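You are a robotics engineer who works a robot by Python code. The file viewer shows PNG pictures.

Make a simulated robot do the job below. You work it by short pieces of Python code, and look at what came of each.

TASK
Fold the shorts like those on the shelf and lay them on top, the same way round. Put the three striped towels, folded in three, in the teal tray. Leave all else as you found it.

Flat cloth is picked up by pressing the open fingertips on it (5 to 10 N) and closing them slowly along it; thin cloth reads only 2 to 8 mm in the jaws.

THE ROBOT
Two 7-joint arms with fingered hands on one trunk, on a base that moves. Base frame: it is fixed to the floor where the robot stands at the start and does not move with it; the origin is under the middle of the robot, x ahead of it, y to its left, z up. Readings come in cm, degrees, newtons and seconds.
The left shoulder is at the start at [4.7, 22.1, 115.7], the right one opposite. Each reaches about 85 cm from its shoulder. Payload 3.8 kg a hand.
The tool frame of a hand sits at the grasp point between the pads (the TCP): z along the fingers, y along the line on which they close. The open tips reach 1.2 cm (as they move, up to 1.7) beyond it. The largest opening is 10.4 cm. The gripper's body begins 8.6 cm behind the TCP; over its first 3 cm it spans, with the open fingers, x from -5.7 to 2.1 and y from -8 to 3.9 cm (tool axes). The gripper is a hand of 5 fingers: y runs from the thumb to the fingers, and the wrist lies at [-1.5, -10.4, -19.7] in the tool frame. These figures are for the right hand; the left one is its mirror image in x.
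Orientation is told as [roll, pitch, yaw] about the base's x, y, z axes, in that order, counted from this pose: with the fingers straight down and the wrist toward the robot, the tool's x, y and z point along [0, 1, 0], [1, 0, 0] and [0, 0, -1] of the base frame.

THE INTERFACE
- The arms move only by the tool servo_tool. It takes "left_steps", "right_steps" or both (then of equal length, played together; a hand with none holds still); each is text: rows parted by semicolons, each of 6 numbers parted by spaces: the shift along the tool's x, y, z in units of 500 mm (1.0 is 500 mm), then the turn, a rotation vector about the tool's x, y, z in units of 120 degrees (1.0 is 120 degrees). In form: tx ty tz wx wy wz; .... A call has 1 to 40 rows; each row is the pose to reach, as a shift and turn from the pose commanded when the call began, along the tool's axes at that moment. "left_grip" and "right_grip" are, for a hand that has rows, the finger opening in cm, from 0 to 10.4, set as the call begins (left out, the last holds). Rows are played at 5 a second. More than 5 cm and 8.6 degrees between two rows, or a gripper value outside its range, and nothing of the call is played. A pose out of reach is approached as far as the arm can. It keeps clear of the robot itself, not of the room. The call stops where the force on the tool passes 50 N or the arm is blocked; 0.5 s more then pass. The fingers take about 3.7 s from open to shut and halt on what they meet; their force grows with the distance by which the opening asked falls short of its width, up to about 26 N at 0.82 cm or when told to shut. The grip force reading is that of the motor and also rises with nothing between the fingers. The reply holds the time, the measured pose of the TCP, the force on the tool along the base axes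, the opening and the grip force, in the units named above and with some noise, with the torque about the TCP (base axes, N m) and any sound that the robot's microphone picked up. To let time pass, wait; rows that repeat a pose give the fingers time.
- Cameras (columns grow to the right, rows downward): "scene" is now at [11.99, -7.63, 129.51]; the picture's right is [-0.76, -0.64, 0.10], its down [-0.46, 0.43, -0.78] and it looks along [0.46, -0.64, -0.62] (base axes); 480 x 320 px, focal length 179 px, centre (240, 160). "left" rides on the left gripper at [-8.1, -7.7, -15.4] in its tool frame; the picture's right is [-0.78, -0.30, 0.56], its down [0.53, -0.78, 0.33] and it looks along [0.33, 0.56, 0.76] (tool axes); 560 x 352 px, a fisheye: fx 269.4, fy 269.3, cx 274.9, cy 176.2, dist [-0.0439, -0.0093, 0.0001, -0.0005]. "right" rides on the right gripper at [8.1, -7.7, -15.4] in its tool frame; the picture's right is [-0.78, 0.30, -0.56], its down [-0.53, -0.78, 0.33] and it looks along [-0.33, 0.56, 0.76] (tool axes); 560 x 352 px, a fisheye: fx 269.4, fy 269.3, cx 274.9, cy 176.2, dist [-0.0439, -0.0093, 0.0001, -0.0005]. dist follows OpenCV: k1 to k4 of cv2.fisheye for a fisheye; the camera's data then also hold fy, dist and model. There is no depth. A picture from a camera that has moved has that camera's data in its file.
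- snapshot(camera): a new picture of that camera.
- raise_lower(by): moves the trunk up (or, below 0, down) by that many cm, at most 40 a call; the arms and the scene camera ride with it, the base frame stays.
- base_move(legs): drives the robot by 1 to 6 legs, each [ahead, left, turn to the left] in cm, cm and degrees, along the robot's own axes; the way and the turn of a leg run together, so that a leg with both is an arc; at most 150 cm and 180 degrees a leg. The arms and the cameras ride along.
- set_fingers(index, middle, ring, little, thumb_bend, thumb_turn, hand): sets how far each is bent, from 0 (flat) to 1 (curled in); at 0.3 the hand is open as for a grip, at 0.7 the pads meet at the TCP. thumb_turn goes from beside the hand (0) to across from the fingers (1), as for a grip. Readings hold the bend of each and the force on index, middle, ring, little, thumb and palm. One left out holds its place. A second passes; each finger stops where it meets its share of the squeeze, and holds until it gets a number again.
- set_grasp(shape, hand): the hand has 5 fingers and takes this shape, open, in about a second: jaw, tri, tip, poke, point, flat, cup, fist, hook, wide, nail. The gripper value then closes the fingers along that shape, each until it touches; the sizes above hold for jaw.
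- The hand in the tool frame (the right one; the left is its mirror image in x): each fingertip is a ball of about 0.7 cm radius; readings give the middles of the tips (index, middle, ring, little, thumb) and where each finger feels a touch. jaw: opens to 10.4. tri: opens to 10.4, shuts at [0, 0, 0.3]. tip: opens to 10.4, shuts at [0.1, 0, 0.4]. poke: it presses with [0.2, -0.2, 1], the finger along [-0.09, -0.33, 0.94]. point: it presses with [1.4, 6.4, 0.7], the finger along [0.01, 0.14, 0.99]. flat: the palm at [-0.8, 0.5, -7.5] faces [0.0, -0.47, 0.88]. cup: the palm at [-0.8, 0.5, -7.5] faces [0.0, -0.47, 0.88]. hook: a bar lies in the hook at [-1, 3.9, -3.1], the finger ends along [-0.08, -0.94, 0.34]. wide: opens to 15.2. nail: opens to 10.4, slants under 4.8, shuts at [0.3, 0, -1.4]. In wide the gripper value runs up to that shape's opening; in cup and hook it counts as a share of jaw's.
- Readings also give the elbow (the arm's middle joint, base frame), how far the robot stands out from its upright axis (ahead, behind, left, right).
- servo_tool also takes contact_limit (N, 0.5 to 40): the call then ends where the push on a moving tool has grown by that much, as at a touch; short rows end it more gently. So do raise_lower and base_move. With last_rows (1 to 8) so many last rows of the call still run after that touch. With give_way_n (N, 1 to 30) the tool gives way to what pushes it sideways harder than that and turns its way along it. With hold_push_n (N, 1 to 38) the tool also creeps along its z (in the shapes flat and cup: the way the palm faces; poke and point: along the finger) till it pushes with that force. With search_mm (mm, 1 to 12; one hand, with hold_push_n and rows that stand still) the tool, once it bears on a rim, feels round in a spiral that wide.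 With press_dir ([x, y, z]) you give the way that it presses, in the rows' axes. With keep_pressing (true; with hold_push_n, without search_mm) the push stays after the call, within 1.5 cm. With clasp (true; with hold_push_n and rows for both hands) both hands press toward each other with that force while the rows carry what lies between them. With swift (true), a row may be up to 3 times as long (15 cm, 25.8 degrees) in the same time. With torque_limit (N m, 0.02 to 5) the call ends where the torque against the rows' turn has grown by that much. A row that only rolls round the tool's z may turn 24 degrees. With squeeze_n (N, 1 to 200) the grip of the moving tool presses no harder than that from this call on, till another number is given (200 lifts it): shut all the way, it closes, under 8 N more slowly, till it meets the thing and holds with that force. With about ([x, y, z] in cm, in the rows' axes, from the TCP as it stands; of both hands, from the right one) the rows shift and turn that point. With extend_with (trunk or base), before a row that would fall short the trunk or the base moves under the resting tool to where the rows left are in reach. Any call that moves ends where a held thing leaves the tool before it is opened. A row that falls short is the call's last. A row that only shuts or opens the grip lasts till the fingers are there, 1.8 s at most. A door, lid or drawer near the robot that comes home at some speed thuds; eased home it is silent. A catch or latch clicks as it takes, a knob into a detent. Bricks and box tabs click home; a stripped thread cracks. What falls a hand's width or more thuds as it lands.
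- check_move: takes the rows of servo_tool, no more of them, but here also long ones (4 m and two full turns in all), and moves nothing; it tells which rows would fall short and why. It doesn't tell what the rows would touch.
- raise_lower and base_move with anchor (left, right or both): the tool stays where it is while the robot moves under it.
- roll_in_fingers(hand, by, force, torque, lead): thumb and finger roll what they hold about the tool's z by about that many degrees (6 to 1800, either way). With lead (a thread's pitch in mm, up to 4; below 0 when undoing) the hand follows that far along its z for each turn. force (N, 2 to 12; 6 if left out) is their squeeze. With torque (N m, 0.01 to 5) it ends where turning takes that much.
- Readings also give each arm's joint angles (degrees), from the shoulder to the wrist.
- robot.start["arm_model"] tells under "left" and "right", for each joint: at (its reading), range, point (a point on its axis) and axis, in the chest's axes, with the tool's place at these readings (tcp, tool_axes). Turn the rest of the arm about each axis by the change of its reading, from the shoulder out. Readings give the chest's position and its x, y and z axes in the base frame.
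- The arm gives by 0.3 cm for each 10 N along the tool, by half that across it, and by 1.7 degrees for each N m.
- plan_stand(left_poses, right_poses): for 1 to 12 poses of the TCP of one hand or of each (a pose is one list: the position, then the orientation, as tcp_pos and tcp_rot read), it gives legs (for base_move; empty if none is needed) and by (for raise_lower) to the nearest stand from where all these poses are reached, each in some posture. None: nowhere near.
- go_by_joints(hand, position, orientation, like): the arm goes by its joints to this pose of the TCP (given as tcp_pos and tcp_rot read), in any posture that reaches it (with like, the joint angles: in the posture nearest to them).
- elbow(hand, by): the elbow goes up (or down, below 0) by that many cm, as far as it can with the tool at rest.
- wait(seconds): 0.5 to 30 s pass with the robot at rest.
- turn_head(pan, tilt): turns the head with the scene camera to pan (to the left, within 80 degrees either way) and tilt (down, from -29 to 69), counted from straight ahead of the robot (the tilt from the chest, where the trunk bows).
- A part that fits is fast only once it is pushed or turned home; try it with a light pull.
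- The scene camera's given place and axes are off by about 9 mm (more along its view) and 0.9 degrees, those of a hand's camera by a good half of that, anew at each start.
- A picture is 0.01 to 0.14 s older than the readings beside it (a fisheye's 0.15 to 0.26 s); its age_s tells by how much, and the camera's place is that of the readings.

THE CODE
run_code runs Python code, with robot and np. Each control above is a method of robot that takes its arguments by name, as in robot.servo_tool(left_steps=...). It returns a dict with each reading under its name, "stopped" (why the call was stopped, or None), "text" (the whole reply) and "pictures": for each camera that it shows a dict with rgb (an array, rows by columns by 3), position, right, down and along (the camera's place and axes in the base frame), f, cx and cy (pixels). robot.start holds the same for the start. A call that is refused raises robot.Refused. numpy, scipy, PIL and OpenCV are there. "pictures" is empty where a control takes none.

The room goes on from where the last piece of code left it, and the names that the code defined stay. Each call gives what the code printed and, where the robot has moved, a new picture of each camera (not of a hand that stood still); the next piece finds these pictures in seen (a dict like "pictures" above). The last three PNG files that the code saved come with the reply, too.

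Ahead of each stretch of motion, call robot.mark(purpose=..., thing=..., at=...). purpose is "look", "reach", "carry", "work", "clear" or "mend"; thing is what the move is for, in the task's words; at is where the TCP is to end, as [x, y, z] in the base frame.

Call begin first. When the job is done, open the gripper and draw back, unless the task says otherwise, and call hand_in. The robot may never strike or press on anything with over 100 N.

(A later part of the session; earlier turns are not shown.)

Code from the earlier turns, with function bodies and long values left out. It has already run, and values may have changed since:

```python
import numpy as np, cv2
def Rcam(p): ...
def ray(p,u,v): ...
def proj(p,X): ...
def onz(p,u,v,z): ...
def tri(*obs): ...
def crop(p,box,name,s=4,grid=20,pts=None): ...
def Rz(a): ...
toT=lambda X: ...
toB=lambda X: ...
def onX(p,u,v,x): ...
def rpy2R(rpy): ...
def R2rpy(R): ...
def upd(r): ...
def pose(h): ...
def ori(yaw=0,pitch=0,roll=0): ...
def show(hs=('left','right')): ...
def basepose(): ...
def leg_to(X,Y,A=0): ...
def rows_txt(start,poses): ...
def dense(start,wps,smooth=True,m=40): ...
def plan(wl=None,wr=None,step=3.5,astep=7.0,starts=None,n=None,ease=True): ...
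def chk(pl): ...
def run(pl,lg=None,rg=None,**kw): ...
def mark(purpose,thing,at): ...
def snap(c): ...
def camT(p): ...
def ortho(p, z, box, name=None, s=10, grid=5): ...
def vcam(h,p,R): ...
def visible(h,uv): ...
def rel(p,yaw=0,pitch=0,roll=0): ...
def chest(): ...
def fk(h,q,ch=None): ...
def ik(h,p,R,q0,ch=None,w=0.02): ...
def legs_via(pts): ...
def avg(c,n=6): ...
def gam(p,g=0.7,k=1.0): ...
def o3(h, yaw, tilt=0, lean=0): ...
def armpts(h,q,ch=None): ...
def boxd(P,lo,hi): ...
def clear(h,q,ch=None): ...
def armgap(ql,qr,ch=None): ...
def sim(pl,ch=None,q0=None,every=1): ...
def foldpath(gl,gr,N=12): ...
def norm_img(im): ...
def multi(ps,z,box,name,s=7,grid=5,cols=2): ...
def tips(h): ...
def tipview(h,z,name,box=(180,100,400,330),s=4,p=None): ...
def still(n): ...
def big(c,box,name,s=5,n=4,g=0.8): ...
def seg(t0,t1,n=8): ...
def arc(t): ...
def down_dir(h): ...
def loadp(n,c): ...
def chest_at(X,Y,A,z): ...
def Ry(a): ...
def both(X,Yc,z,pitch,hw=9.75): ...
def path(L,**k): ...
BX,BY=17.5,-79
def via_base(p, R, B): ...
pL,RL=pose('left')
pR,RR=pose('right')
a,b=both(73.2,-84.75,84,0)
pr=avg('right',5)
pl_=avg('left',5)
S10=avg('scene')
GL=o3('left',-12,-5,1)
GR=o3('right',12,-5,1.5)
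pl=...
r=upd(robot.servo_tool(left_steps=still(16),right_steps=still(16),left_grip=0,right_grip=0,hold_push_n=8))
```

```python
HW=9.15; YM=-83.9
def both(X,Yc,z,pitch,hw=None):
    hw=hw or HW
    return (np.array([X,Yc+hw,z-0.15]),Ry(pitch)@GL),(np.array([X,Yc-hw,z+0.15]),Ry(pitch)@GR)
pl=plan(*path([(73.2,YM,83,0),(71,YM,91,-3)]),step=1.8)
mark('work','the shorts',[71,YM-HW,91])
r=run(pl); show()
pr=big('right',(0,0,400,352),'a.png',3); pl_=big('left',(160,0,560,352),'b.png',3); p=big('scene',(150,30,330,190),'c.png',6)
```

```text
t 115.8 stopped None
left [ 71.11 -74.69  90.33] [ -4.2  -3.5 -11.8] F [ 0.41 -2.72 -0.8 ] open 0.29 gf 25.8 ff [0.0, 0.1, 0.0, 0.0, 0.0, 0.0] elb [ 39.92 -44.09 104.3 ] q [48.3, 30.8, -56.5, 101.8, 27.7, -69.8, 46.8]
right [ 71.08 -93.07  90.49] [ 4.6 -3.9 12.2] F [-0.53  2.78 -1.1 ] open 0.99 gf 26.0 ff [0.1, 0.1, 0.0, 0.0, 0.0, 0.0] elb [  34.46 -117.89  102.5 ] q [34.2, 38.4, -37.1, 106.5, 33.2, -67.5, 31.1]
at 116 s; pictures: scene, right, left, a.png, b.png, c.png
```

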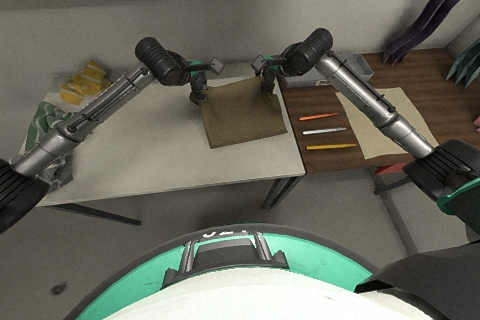

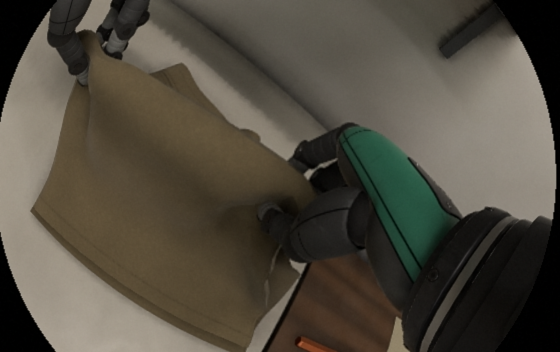

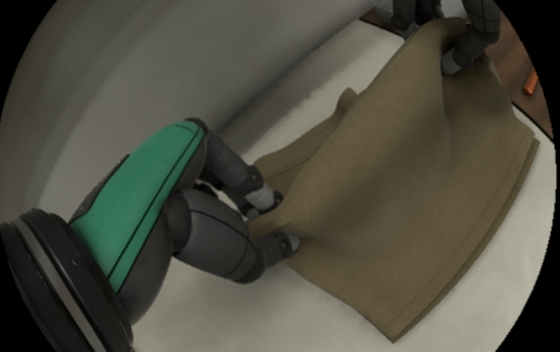

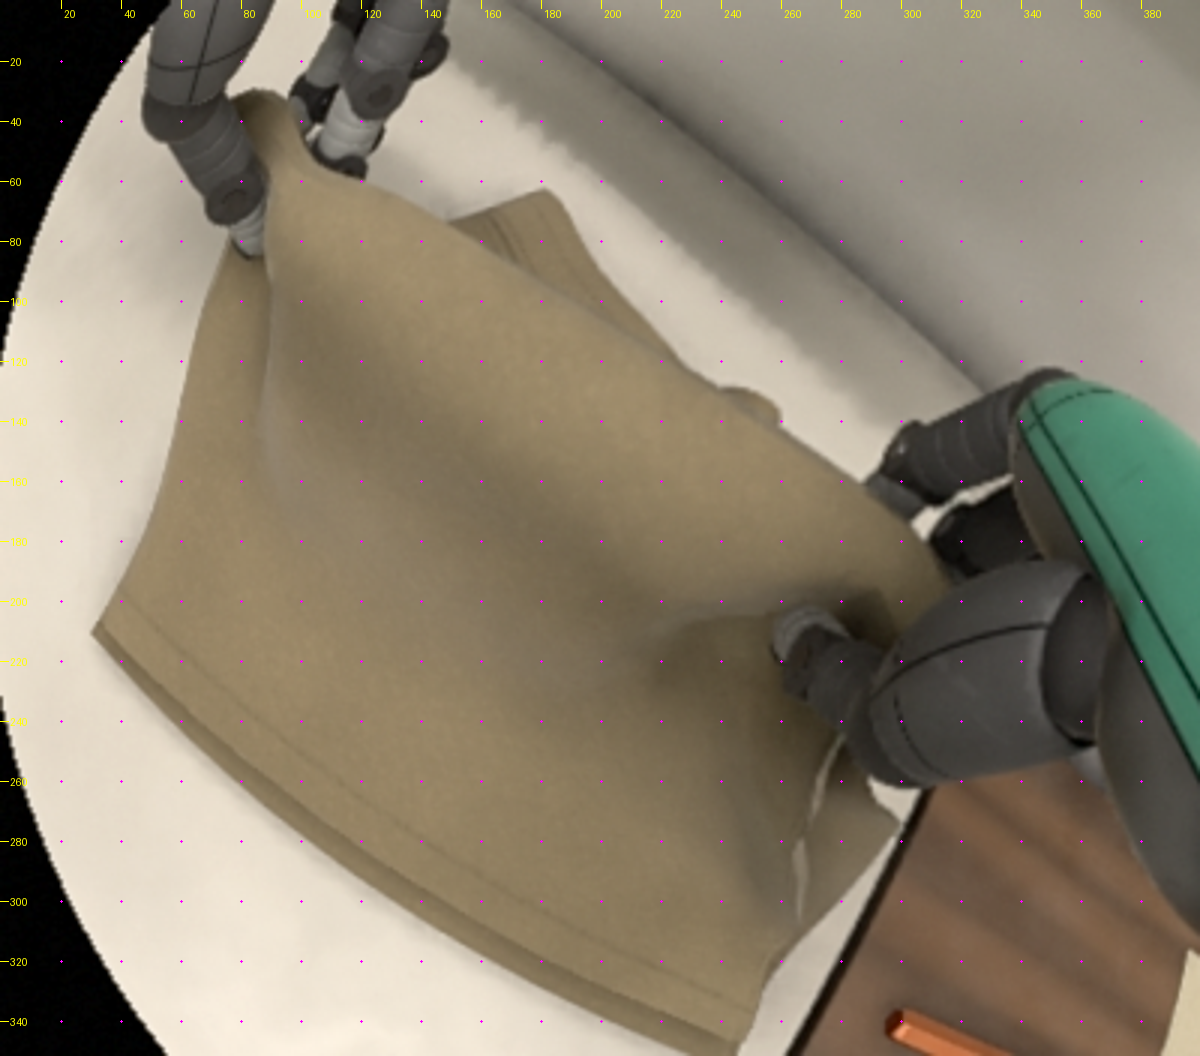

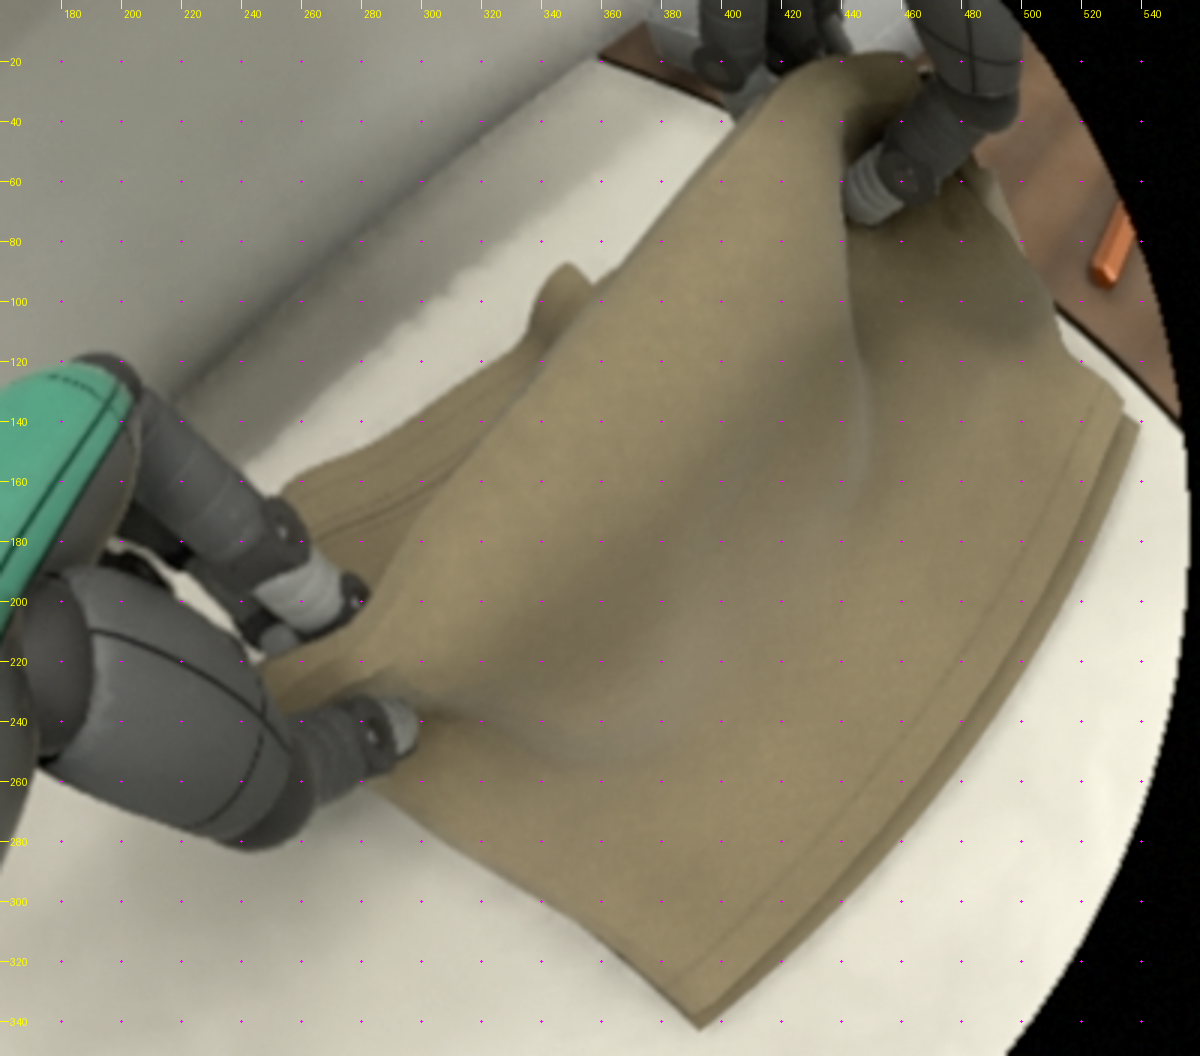

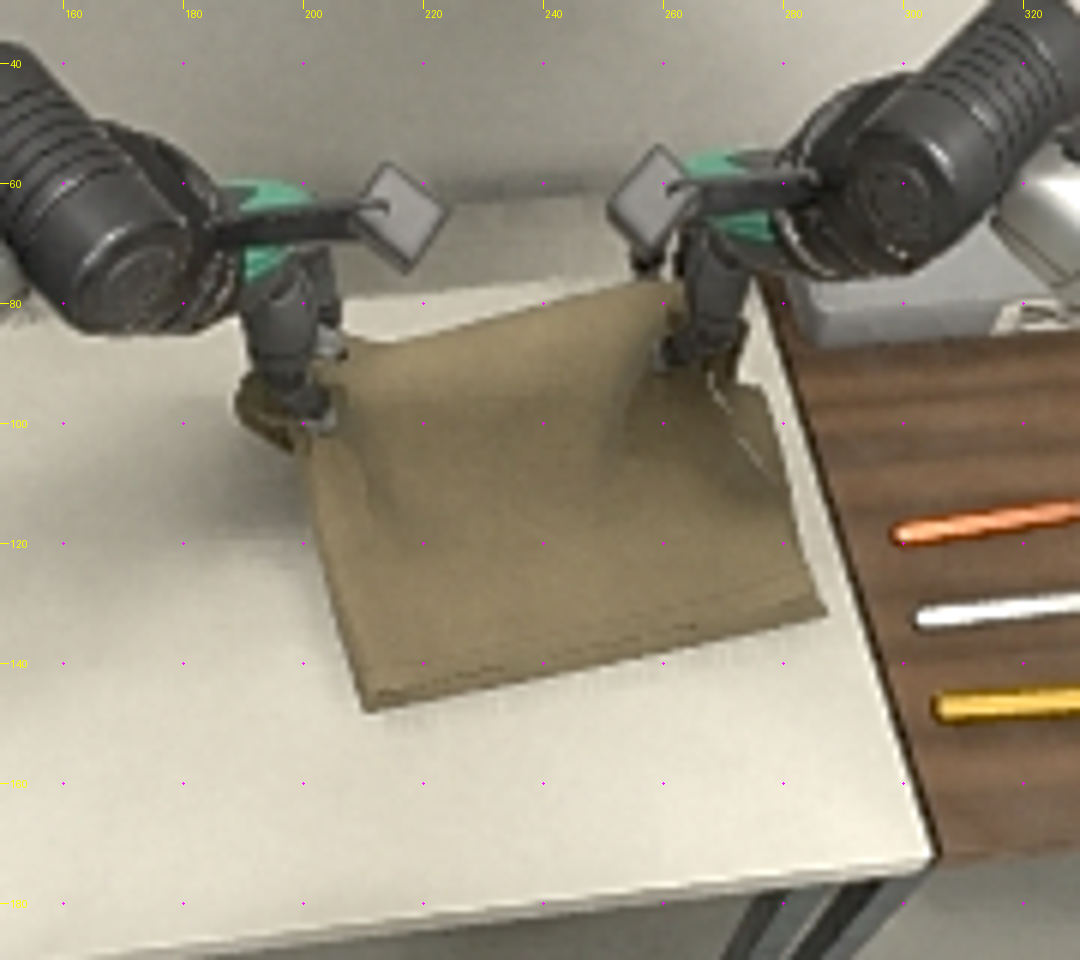

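```python
HW=8.95
pl=plan(*path([(66,-83,99,-8),(62,-81,108,-18)]),step=2.5); r=chk(pl); q=sim(pl,every=3)
mark('carry','the shorts',[62,-81-HW,108])
r=run(pl); show()
p=big('scene',(130,0,350,200),'c.png',5)
```

```text
every row is in reach
left fingertips at the last pose, as now bent (base frame): [[34.9, -88.9, 107.6], [36.0, -87.6, 107.8], [36.5, -86.0, 107.8], [40.4, -86.6, 110.2], [33.8, -87.7, 107.0]]
right fingertips at the last pose, as now bent (base frame): [[31.7, -105.0, 108.8], [29.8, -106.6, 107.9], [29.7, -108.1, 108.5], [32.3, -110.0, 110.6], [29.6, -104.6, 108.6]]
0  | l [ 71 -75  91] e0.0 q[ 48  32 -56 104  27 -71  48] el[ 40 -44 104] c[ 8.  18.  27.6] | r [ 71 -93  91] e0.0 q[ 34  39 -37 109  33 -68  32] el[  34 -118  103] c[ 8.  18.1 27.7] gap 3.5
3  | l [ 67 -74  97] e0.0 q[ 49  36 -54 118  27 -78  51] el[ 39 -42 105] c[ 7.6 22.3 31.2] | r [ 67 -92  97] e0.0 q[ 33  43 -34 122  32 -75  37] el[  33 -120  103] c[ 7.5 22.4 31.2] gap 3.2
6  | l [ 64 -73 103] e0.0 q[ 50  40 -51 129  27 -84  54] el[ 39 -40 107] c[ 5.5 23.7 34.4] | r [ 64 -91 103] e0.0 q[ 34  44 -32 133  30 -82  42] el[  34 -120  104] c[ 5.3 23.  34.5] gap 3.1
9  | l [ 62 -72 108] e0.0 q[ 52  43 -47 138  27 -89  55] el[ 39 -38 108] c[ 5.7 25.1 37. ] | r [ 62 -90 108] e0.0 q[ 38  43 -31 140  28 -88  44] el[  35 -120  105] c[ 5.6 23.1 37. ] gap 3.1
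t 118.6 stopped None
left [ 62.07 -72.11 107.82] [ -0.8 -18.6 -12.7] F [ 0.23 -0.66 -1.1 ] open 0.31 gf 25.5 ff [0.0, 0.1, 0.0, 0.0, 0.0, 0.0] elb [ 38.62 -38.74 107.99] q [51.6, 42.7, -46.9, 137.7, 27.2, -89.0, 54.3]
right [ 62.06 -90.01 108.26] [  0.8 -19.   12.2] F [-0.1  0.6 -1.7] open 1.0 gf 26.3 ff [0.0, 0.0, 0.0, 0.0, 0.0, 0.0] elb [  35.09 -120.01  105.08] q [38.6, 43.4, -31.4, 140.4, 28.3, -88.3, 44.7]
at 120 s; pictures: scene, right, left, c.png
```

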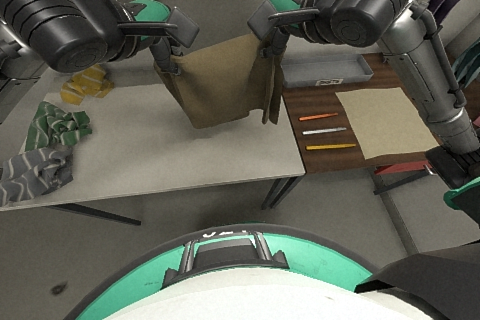

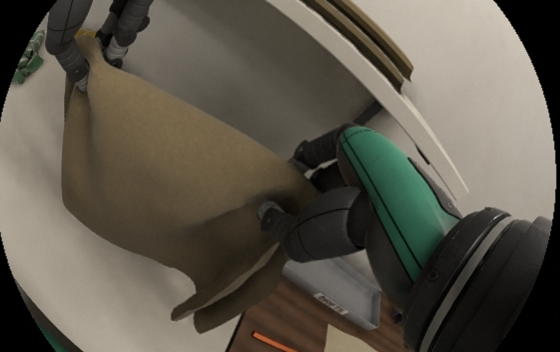

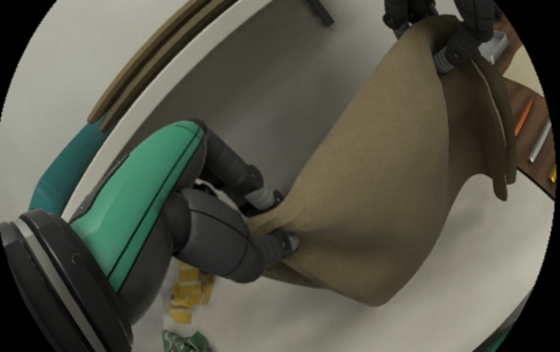

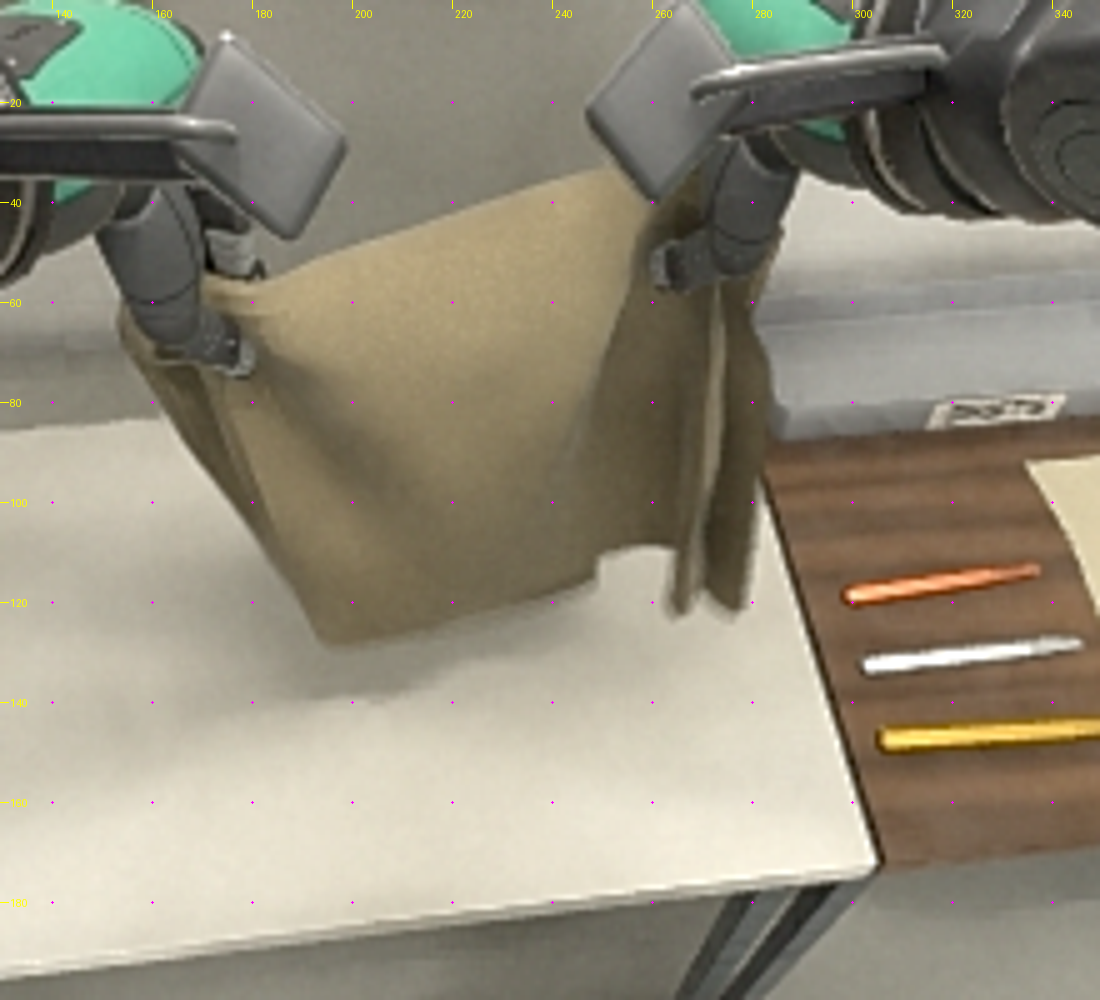

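```python
sc=p; pr=big('right',(40,120,340,352),'a.png',4); pl_=big('left',(260,20,560,330),'b.png',4)
```

```text
at 120 s; pictures: a.png, b.png
```

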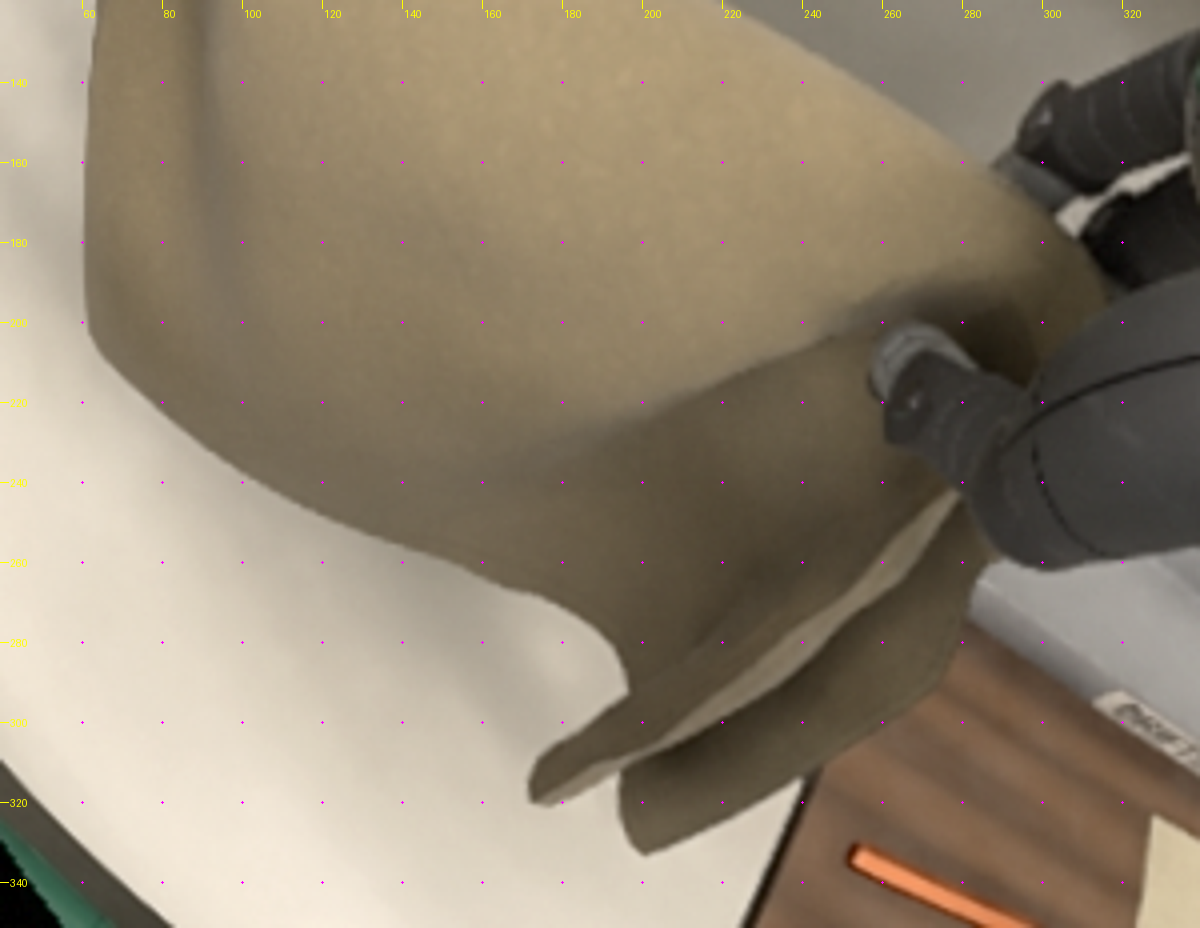

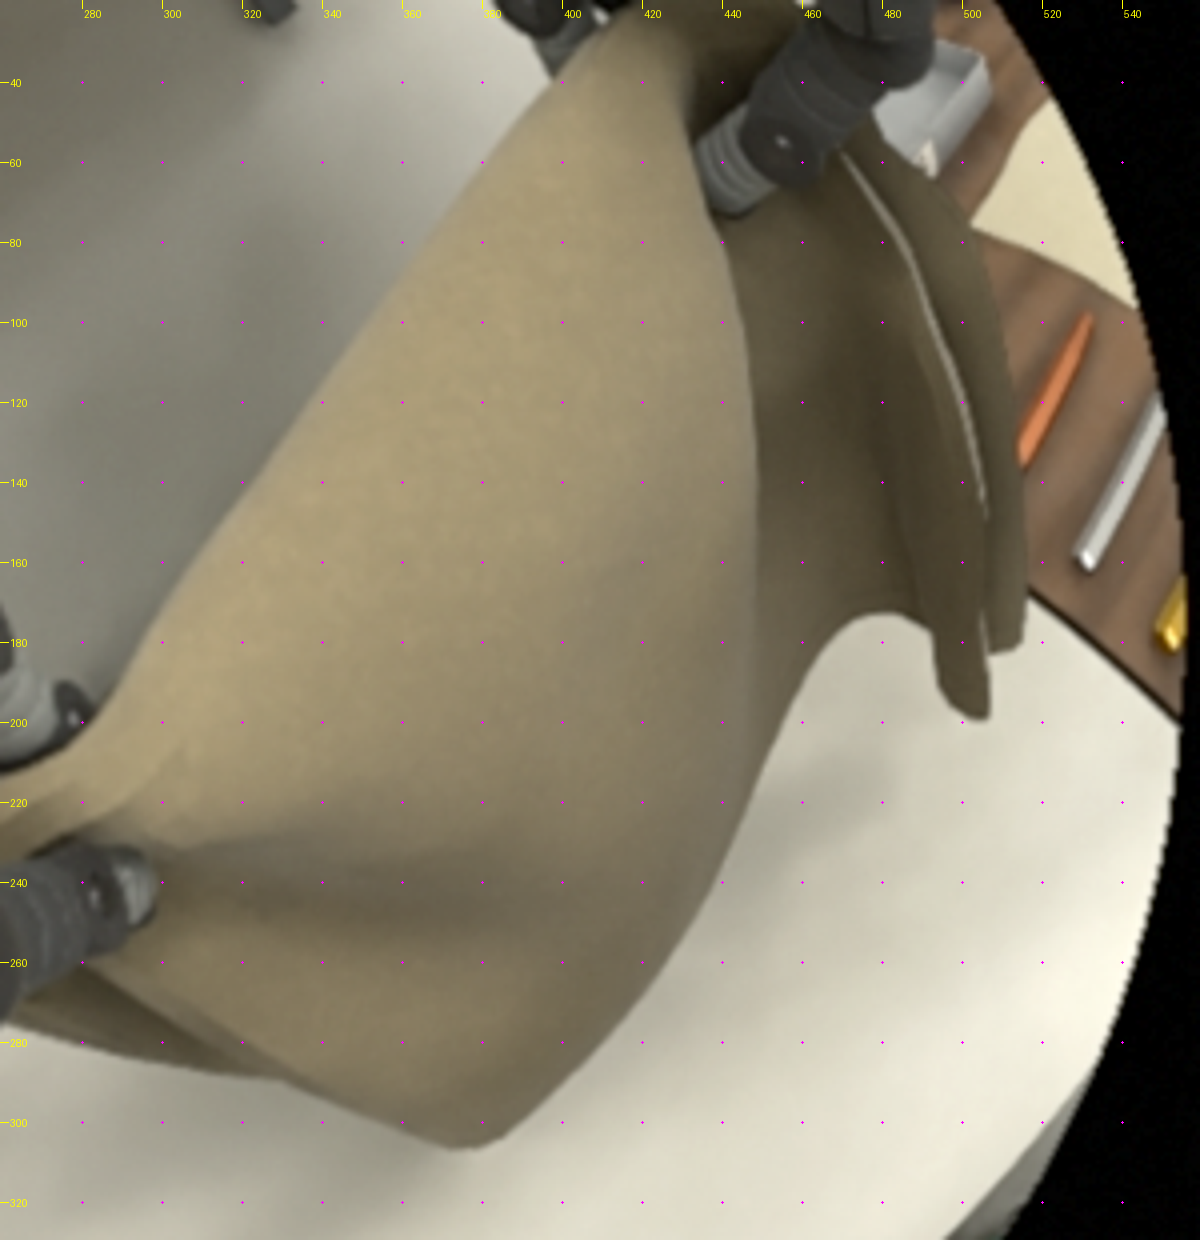

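```python
print('inner corner',tri((sc,196,128.5),(pr,62,203),(pl_,377,306)))
print('upper leg outer',tri((sc,266,122),(pr,174,320),(pl_,506,199)))
print('lower leg outer',tri((sc,277.5,121.5),(pr,200,333),(pl_,515,180)))
print('bend',tri((sc,258,108.5),(pr,192,280),(pl_,478,172)))
print(tips('left'),tips('right'))
ortho(pr,90,(50,75,-102,-65),'a.png',s=20); 
```

```text
inner corner (array([ 59.1 , -72.19,  90.66]), [0.26, 0.39, 0.19])
upper leg outer (array([ 56.76, -90.92,  93.  ]), [0.71, 0.78, 0.34])
lower leg outer (array([ 57.81, -94.71,  91.15]), [0.74, 0.83, 0.36])
bend (array([ 60.97, -89.9 ,  94.71]), [0.62, 0.94, 0.51])
[[ 62.14 -72.79 107.4 ]
 [ 62.61 -71.09 107.77]
 [ 62.54 -69.47 107.86]
 [ 66.49 -68.66 110.25]
 [ 60.56 -71.91 107.02]] [[ 64.29 -89.06 108.8 ]
 [ 62.89 -90.98 107.77]
 [ 63.25 -92.46 108.43]
 [ 66.33 -93.52 110.57]
 [ 62.21 -89.2  108.53]]
at 120 s; pictures: a.png
```

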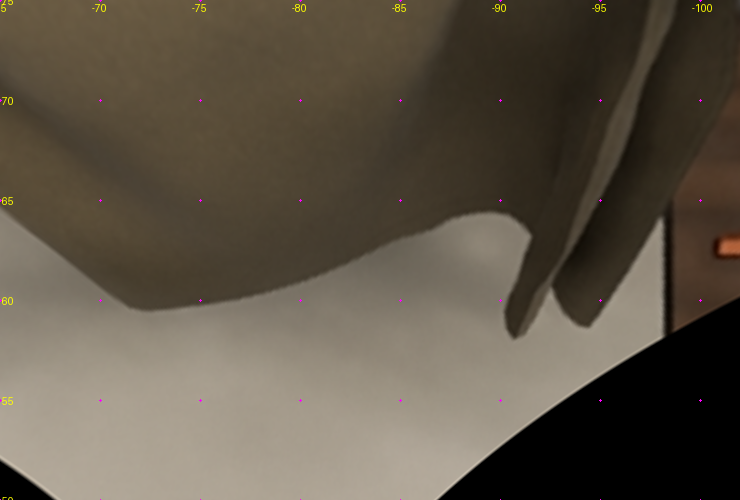

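```python
mark('carry','the shorts',[62,-90,123])
r=upd(robot.raise_lower(by=15)); show(); print(chest()[0])
r=upd(robot.turn_head(pan=0,tilt=32))
def both(X,Yc,z,pitch,k=0,hw=None):
    hw=hw or HW
    return (np.array([X,Yc+hw,z-0.15]),Ry(pitch)@GL),(np.array([X,Yc-hw,z+0.15]),Ry(pitch)@o3('right',12+18*k,-5+14*k,1.5))
pl=plan(*path([(62.5,-80.5,137,-30,0.6),(66,-80,148,-42,1),(74,-80,150,-48,1)]),step=3); r=chk(pl); q=sim(pl,every=3)
```

```text
t 122.6 stopped None
left [ 61.99 -72.14 122.65] [ -1.  -18.3 -12.8] F [ 0.51 -0.56 -0.6 ] open 0.31 gf 26.1 ff [0.0, 0.0, 0.0, 0.1, 0.0, 0.0] elb [ 35.58 -42.85 118.41] q [36.8, 32.2, -36.6, 133.7, 20.7, -90.7, 41.8]
right [ 62.09 -90.06 123.12] [  0.8 -19.   12.2] F [-0.29  0.53 -1.3 ] open 1.0 gf 26.1 ff [0.0, 0.0, 0.0, 0.1, 0.0, 0.0] elb [  33.07 -117.22  117.88] q [30.8, 36.1, -27.4, 136.2, 24.4, -88.6, 37.3]
[ 14.36 -79.03 137.46]
every row is in reach
left fingertips at the last pose, as now bent (base frame): [[46.7, -91.9, 149.7], [47.5, -90.4, 150.2], [48.0, -88.8, 150.2], [50.3, -88.8, 154.2], [45.9, -90.8, 148.5]]
right fingertips at the last pose, as now bent (base frame): [[42.8, -107.2, 151.4], [41.5, -109.4, 150.7], [41.2, -110.4, 152.0], [42.6, -110.4, 155.6], [41.0, -107.4, 150.2]]
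0  | l [ 62 -72 124] e0.0 q[ 39  32 -36 134  21 -92  42] el[ 36 -43 119] c[ 6.  35.9 36.9] | r [ 62 -90 125] e0.0 q[ 33  36 -28 137  25 -90  36] el[  34 -117  118] c[ 6.3 36.2 36.9] gap 2.8
3  | l [ 62 -72 133] e0.0 q[ 48  29 -33 135  23 -97  40] el[ 40 -44 122] c[13.1 38.3 37.1] | r [ 62 -90 133] e0.0 q[ 47  34 -28 137  28 -96  29] el[  38 -116  122] c[13.5 38.8 37.1] gap 2.8
6  | l [ 64 -71 141] e0.0 q[ 59  26 -31 131  24 -98  37] el[ 43 -45 126] c[20.5 41.9 36.1] | r [ 64 -89 141] e0.0 q[ 60  31 -30 132  29 -96  21] el[  42 -115  127] c[20.9 42.9 36.2] gap 3.2
9  | l [ 67 -71 148] e0.0 q[ 67  24 -30 123  23 -92  32] el[ 44 -46 129] c[20.4 45.2 33.2] | r [ 67 -89 148] e0.0 q[ 69  29 -32 124  27 -90  13] el[  44 -114  130] c[22.6 46.5 33.4] gap 3.7
12  | l [ 74 -71 150] e0.0 q[ 68  23 -32 111  19 -78  28] el[ 45 -47 130] c[20.1 45.7 26.6] | r [ 74 -89 150] e0.0 q[ 70  27 -34 112  22 -76   9] el[  44 -113  131] c[21.6 46.8 26.8] gap 3.7
at 124 s; pictures: scene, right, left
```

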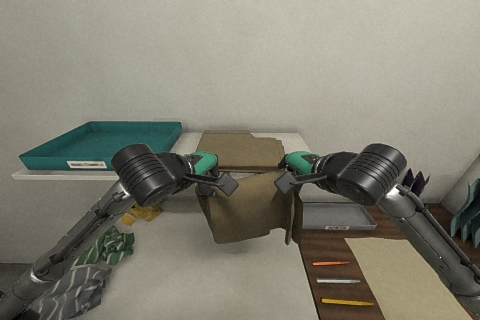

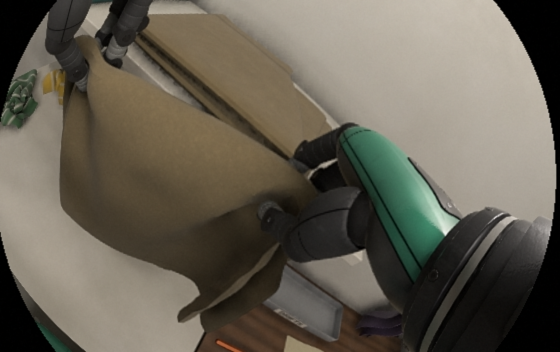

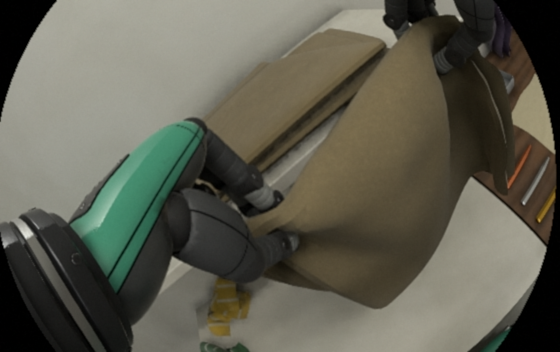

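```python
pts=np.array([[98.9,-63.7,123.1],[99.3,-82.8,123.1],[72.4,-64.2,123.2],[72.2,-92,123.05],[70.75,-91.7,121.5],[93.75,-93.8,122],[69.5,-104.7,120.5],[69.5,-70,120.5]])
pr=avg('right',3); pl_=avg('left',3)
crop(gam(pr,.8,1.3),(100,0,380,200),'a.png',4,20,pts=pts); crop(gam(pl_,.8,1.3),(180,0,440,200),'b.png',4,20,pts=pts)
mark('carry','the shorts',[74,-89,150])
r=run(pl); show()
```

```text
t 127.5 stopped None
left [ 73.96 -71.06 149.89] [  8.6 -47.7 -18.2] F [ 0.54 -0.66 -0.2 ] open 0.32 gf 26.0 ff [0.0, 0.0, 0.0, 0.0, 0.0, 0.1] elb [ 44.83 -46.95 129.6 ] q [68.5, 22.9, -31.4, 111.3, 19.1, -78.3, 28.1]
right [ 73.95 -88.94 150.25] [-38.8 -41.3  42. ] F [-0.29  0.85 -1.3 ] open 0.99 gf 25.8 ff [0.0, 0.0, 0.1, 0.0, 0.0, 0.1] elb [  44.38 -112.9   130.71] q [70.3, 27.0, -33.5, 112.1, 22.0, -76.4, 8.5]
at 128 s; pictures: scene, right, left, a.png, b.png
```

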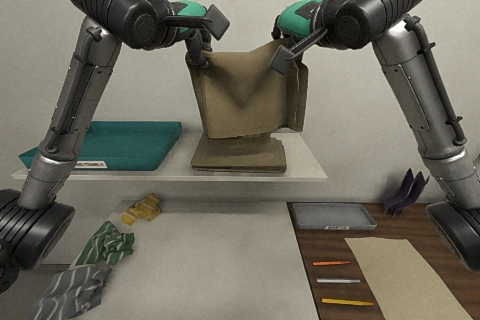

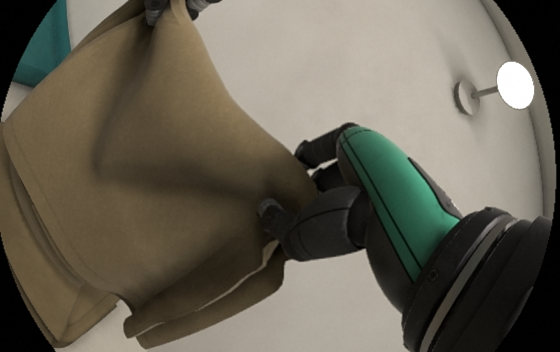

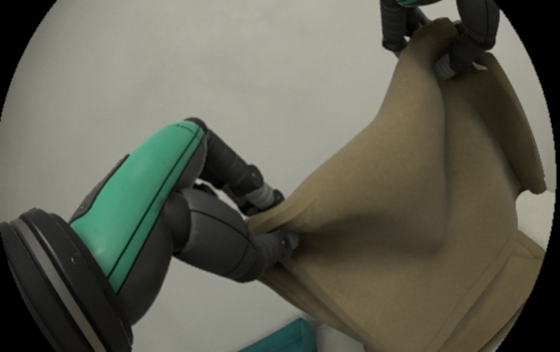

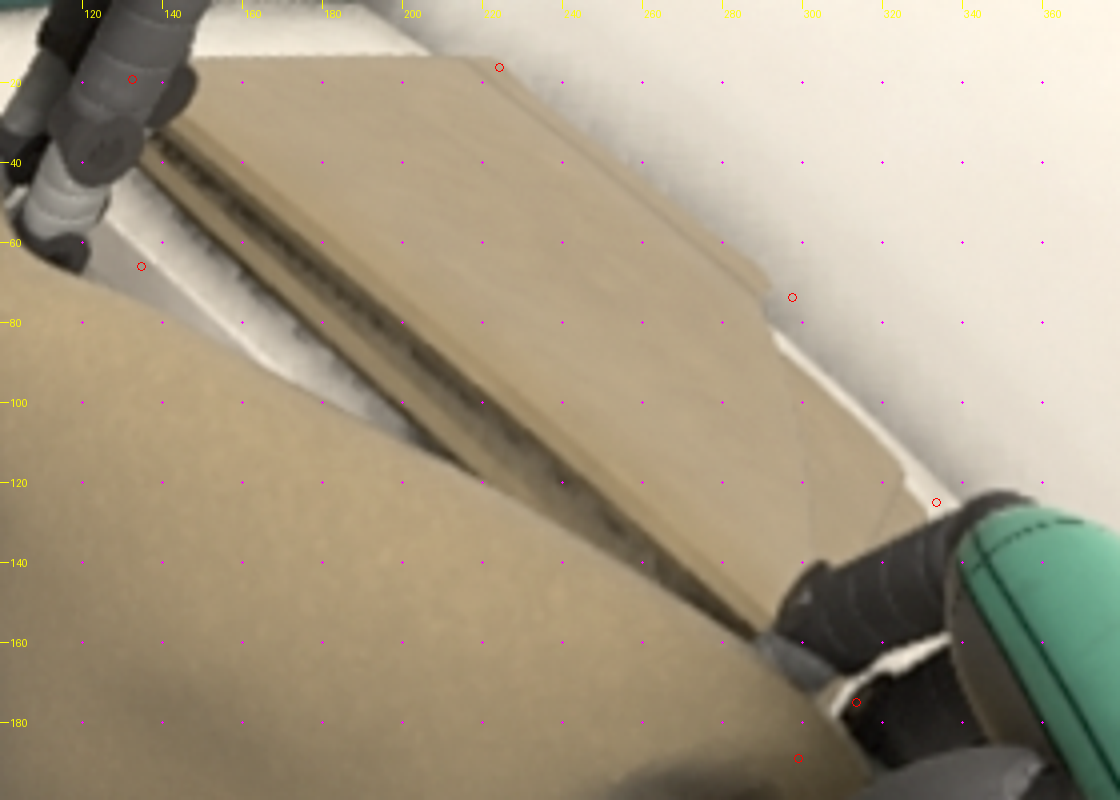

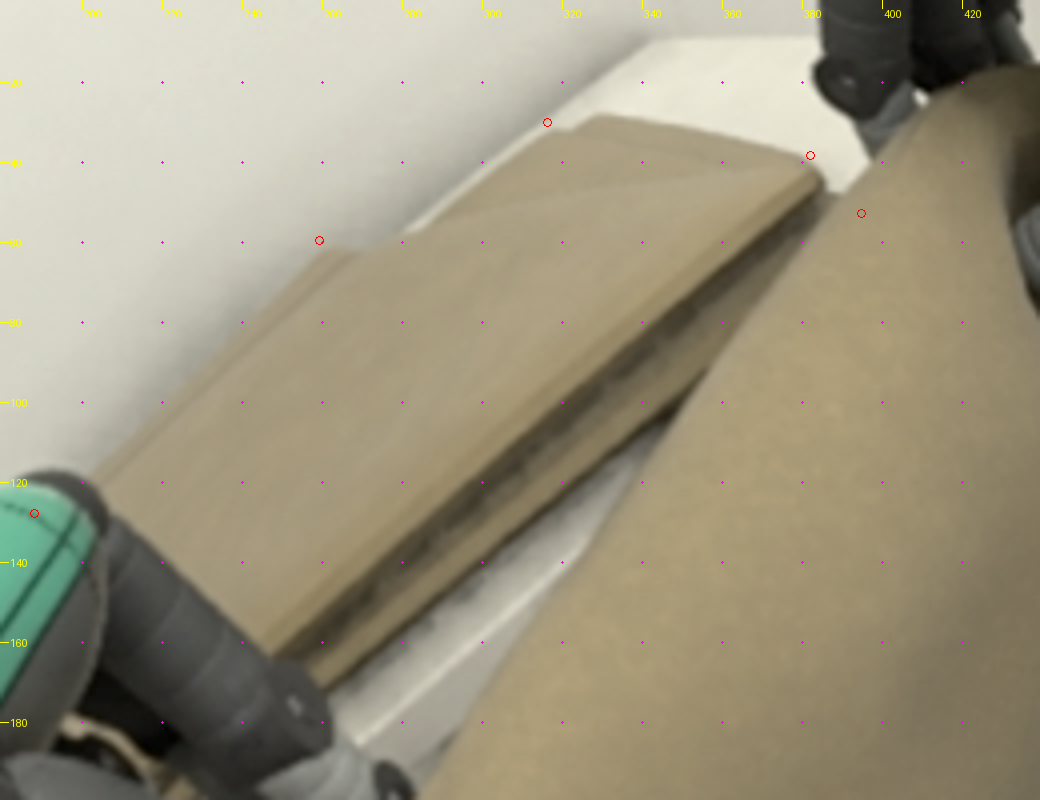

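```python
prU,plU=pr,pl_
print('FR',tri((prU,290,158),(plU,384,44)),'waistBR',tri((prU,292,71),(plU,260,61)),'hemBR',tri((prU,325.5,119),(plU,314,32)))
sc=big('scene',(170,20,330,180),'c.png',6); pr=big('right',(0,60,320,352),'a.png',4); pl_=big('left',(260,20,560,352),'b.png',3)
o,d=ray(pr,467,97); print('lamp foot',o+d*(103-o[0])/d[0])
```

```text
FR (array([ 65.95, -87.96, 125.84]), [0.16, 0.16]) waistBR (array([ 93.11, -82.05, 124.32]), [0.02, 0.02]) hemBR (array([ 87.61, -91.04, 123.69]), [0.07, 0.07])
lamp foot [103.   -93.47 207.78]
at 130 s; pictures: c.png, a.png, b.png
```

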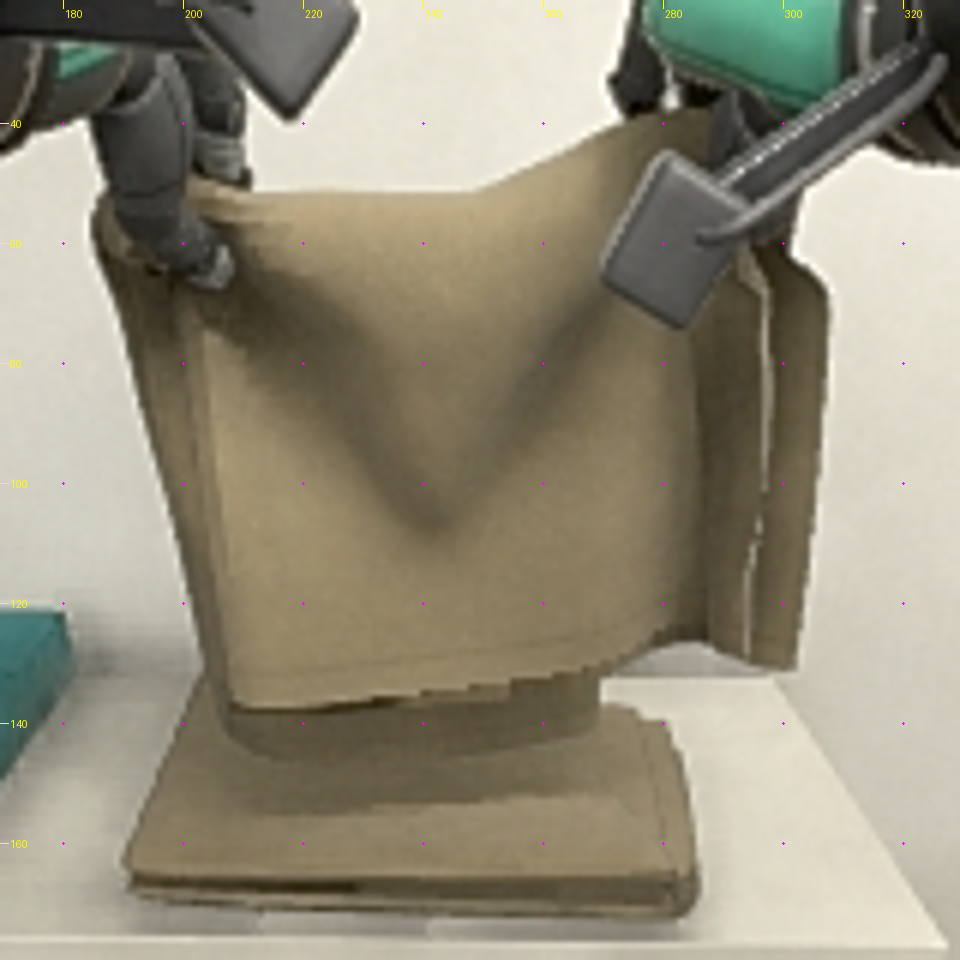

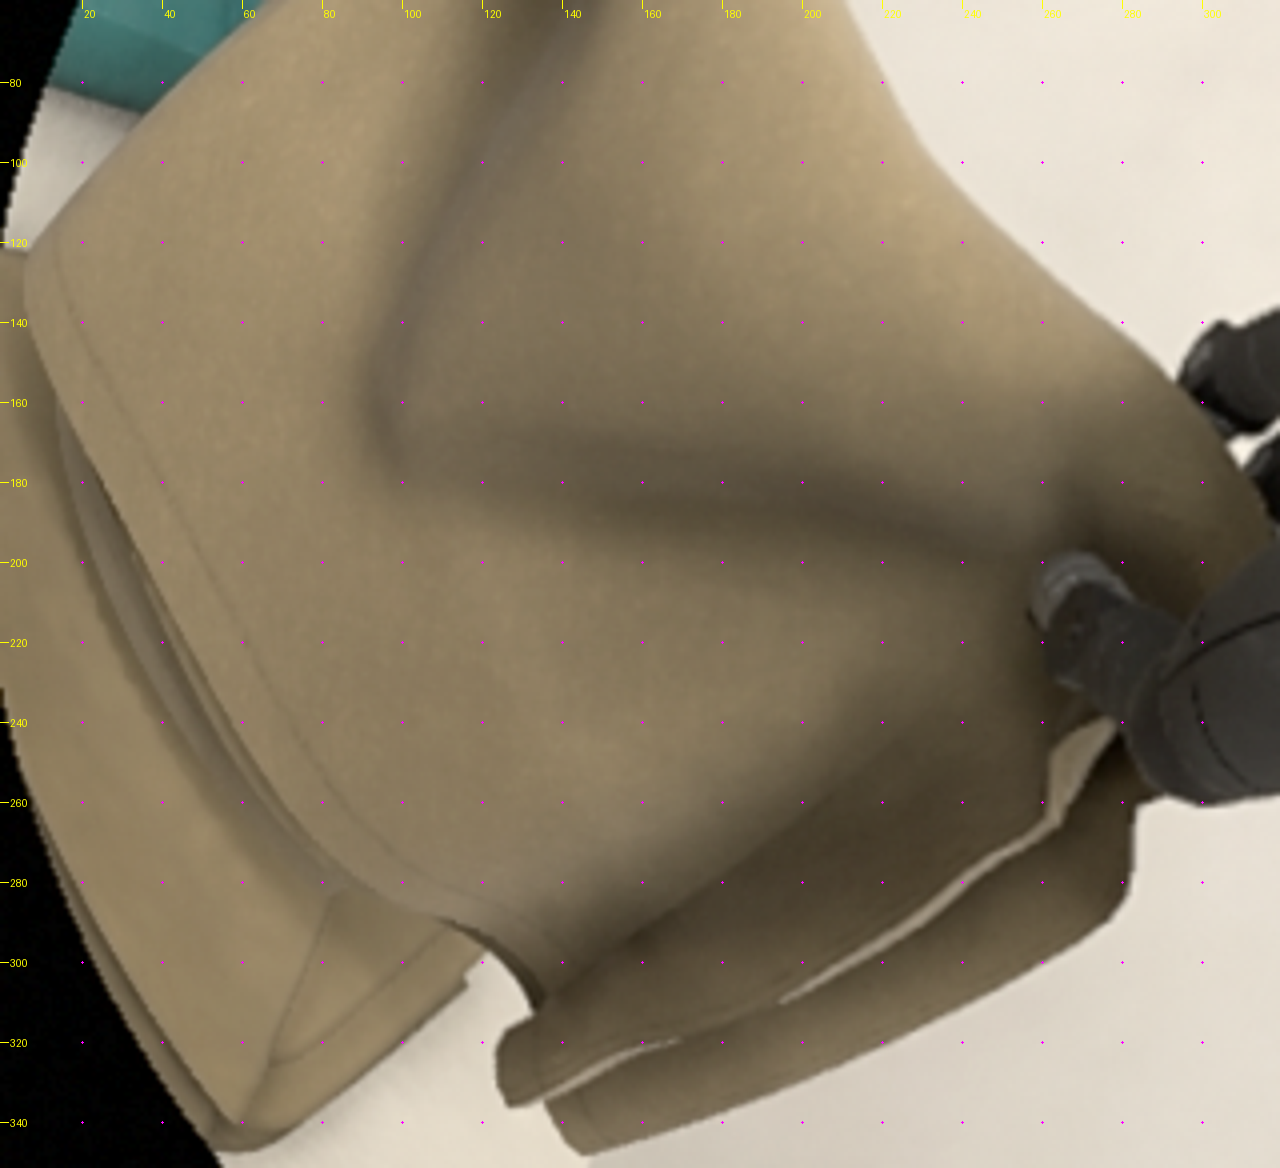

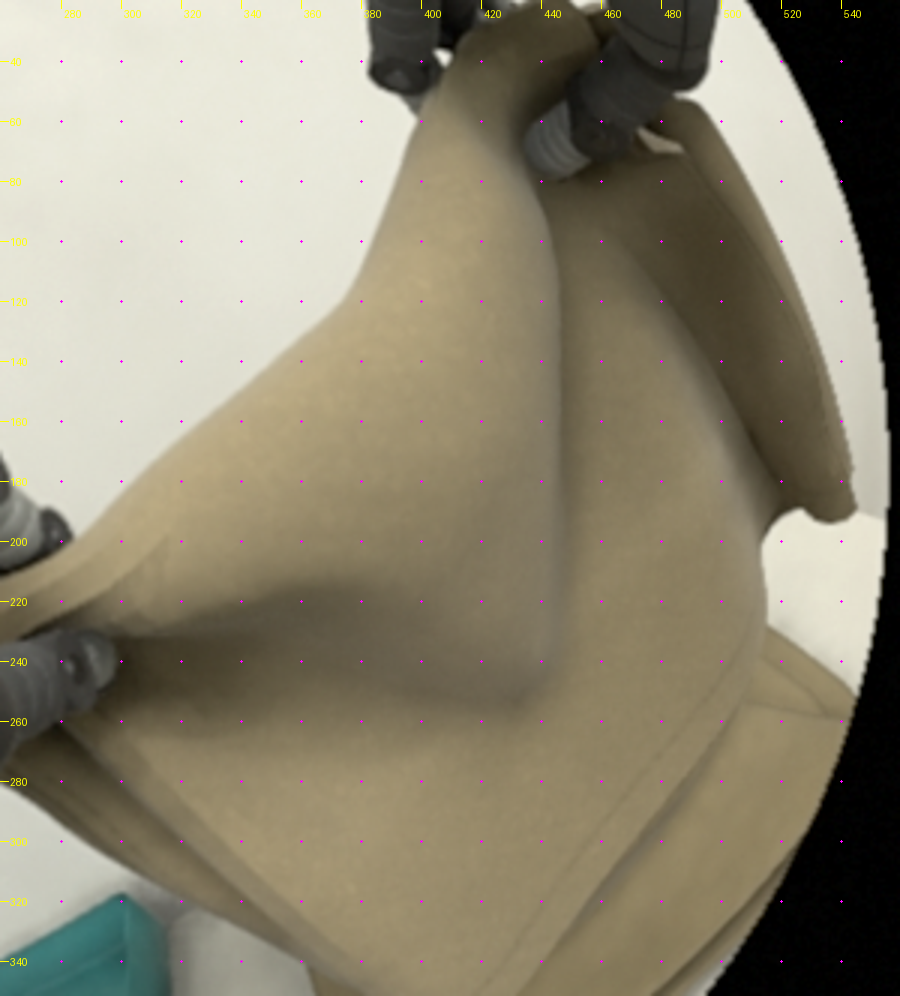

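```python
print('hem L',tri((sc,208,137),(pr,8,125)),'outer',tri((sc,293.5,129),(pr,127,336),(pl_,544,190)),tri((sc,302,131),(pr,145,348)))
def onXT(p,u,v,x):
    o,d=ray(p,u,v); return o+d*(x-o[0])/d[0]
print([onXT(sc,*uv,77) for uv in ((207,142),(225,146),(269,141))], tri((sc,269,141),(pr,86,281)))
plA=plan(*path([(86,-80,149.5,-52,1),(94,-79.8,147.5,-55,1),(95,-79.6,145.5,-55,1)]),step=2.5); r=chk(plA); q=sim(plA,every=3)
```

```text
hem L (array([ 71.87, -70.27, 131.87]), [0.13, 0.13]) outer (array([ 72.26, -92.69, 134.07]), [0.57, 0.88, 0.42]) (array([ 77.96, -97.2 , 130.76]), [0.59, 0.59])
[array([ 77.  , -68.88, 127.72]), array([ 77.  , -74.35, 126.34]), array([ 77.  , -87.91, 128.06])] (array([ 80.91, -87.96, 126.29]), [0.65, 0.65])
every row is in reach
left fingertips at the last pose, as now bent (base frame): [[66.8, -98.4, 145.3], [67.6, -96.9, 145.8], [68.0, -95.3, 145.7], [69.8, -95.0, 149.9], [66.1, -97.3, 144.0]]
right fingertips at the last pose, as now bent (base frame): [[62.7, -113.6, 147.0], [61.4, -115.9, 146.2], [61.0, -116.8, 147.5], [62.0, -116.7, 151.2], [61.1, -113.8, 145.7]]
0  | l [ 75 -71 150] e0.0 q[ 69  23 -32 109  19 -76  28] el[ 45 -47 130] c[20.1 45.7 25.5] | r [ 75 -89 150] e0.0 q[ 70  27 -34 110  21 -74   8] el[  44 -113  131] c[21.2 46.7 25.8] gap 3.6
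3  | l [ 82 -71 150] e0.0 q[ 70  20 -33  95  17 -64  25] el[ 46 -49 130] c[18.5 46.3 18.9] | r [ 82 -89 150] e0.0 q[ 72  23 -36  96  19 -62   5] el[  45 -111  131] c[19.3 47.1 19.1] gap 3.7
6  | l [ 89 -71 149] e0.0 q[ 74  15 -35  78  15 -50  22] el[ 46 -51 132] c[16.9 47.6 12.3] | r [ 89 -89 149] e0.0 q[ 75  19 -38  80  17 -49   2] el[  46 -109  132] c[17.4 48.2 12.6] gap 3.7
9  | l [ 94 -71 146] e0.0 q[ 77  11 -36  60  14 -36  20] el[ 47 -53 133] c[15.3 49.1  6.4] | r [ 94 -89 147] e0.0 q[ 77  13 -39  62  15 -35   0] el[  47 -106  133] c[15.7 49.4  6.7] gap 3.7
10  | l [ 95 -71 145] e0.0 q[ 76  11 -36  59  14 -34  20] el[ 47 -53 133] c[14.8 48.8  5.9] | r [ 95 -89 146] e0.0 q[ 77  12 -40  60  15 -33   0] el[  47 -106  133] c[15.1 49.1  6.2] gap 3.7
at 130 s; pictures: scene
```

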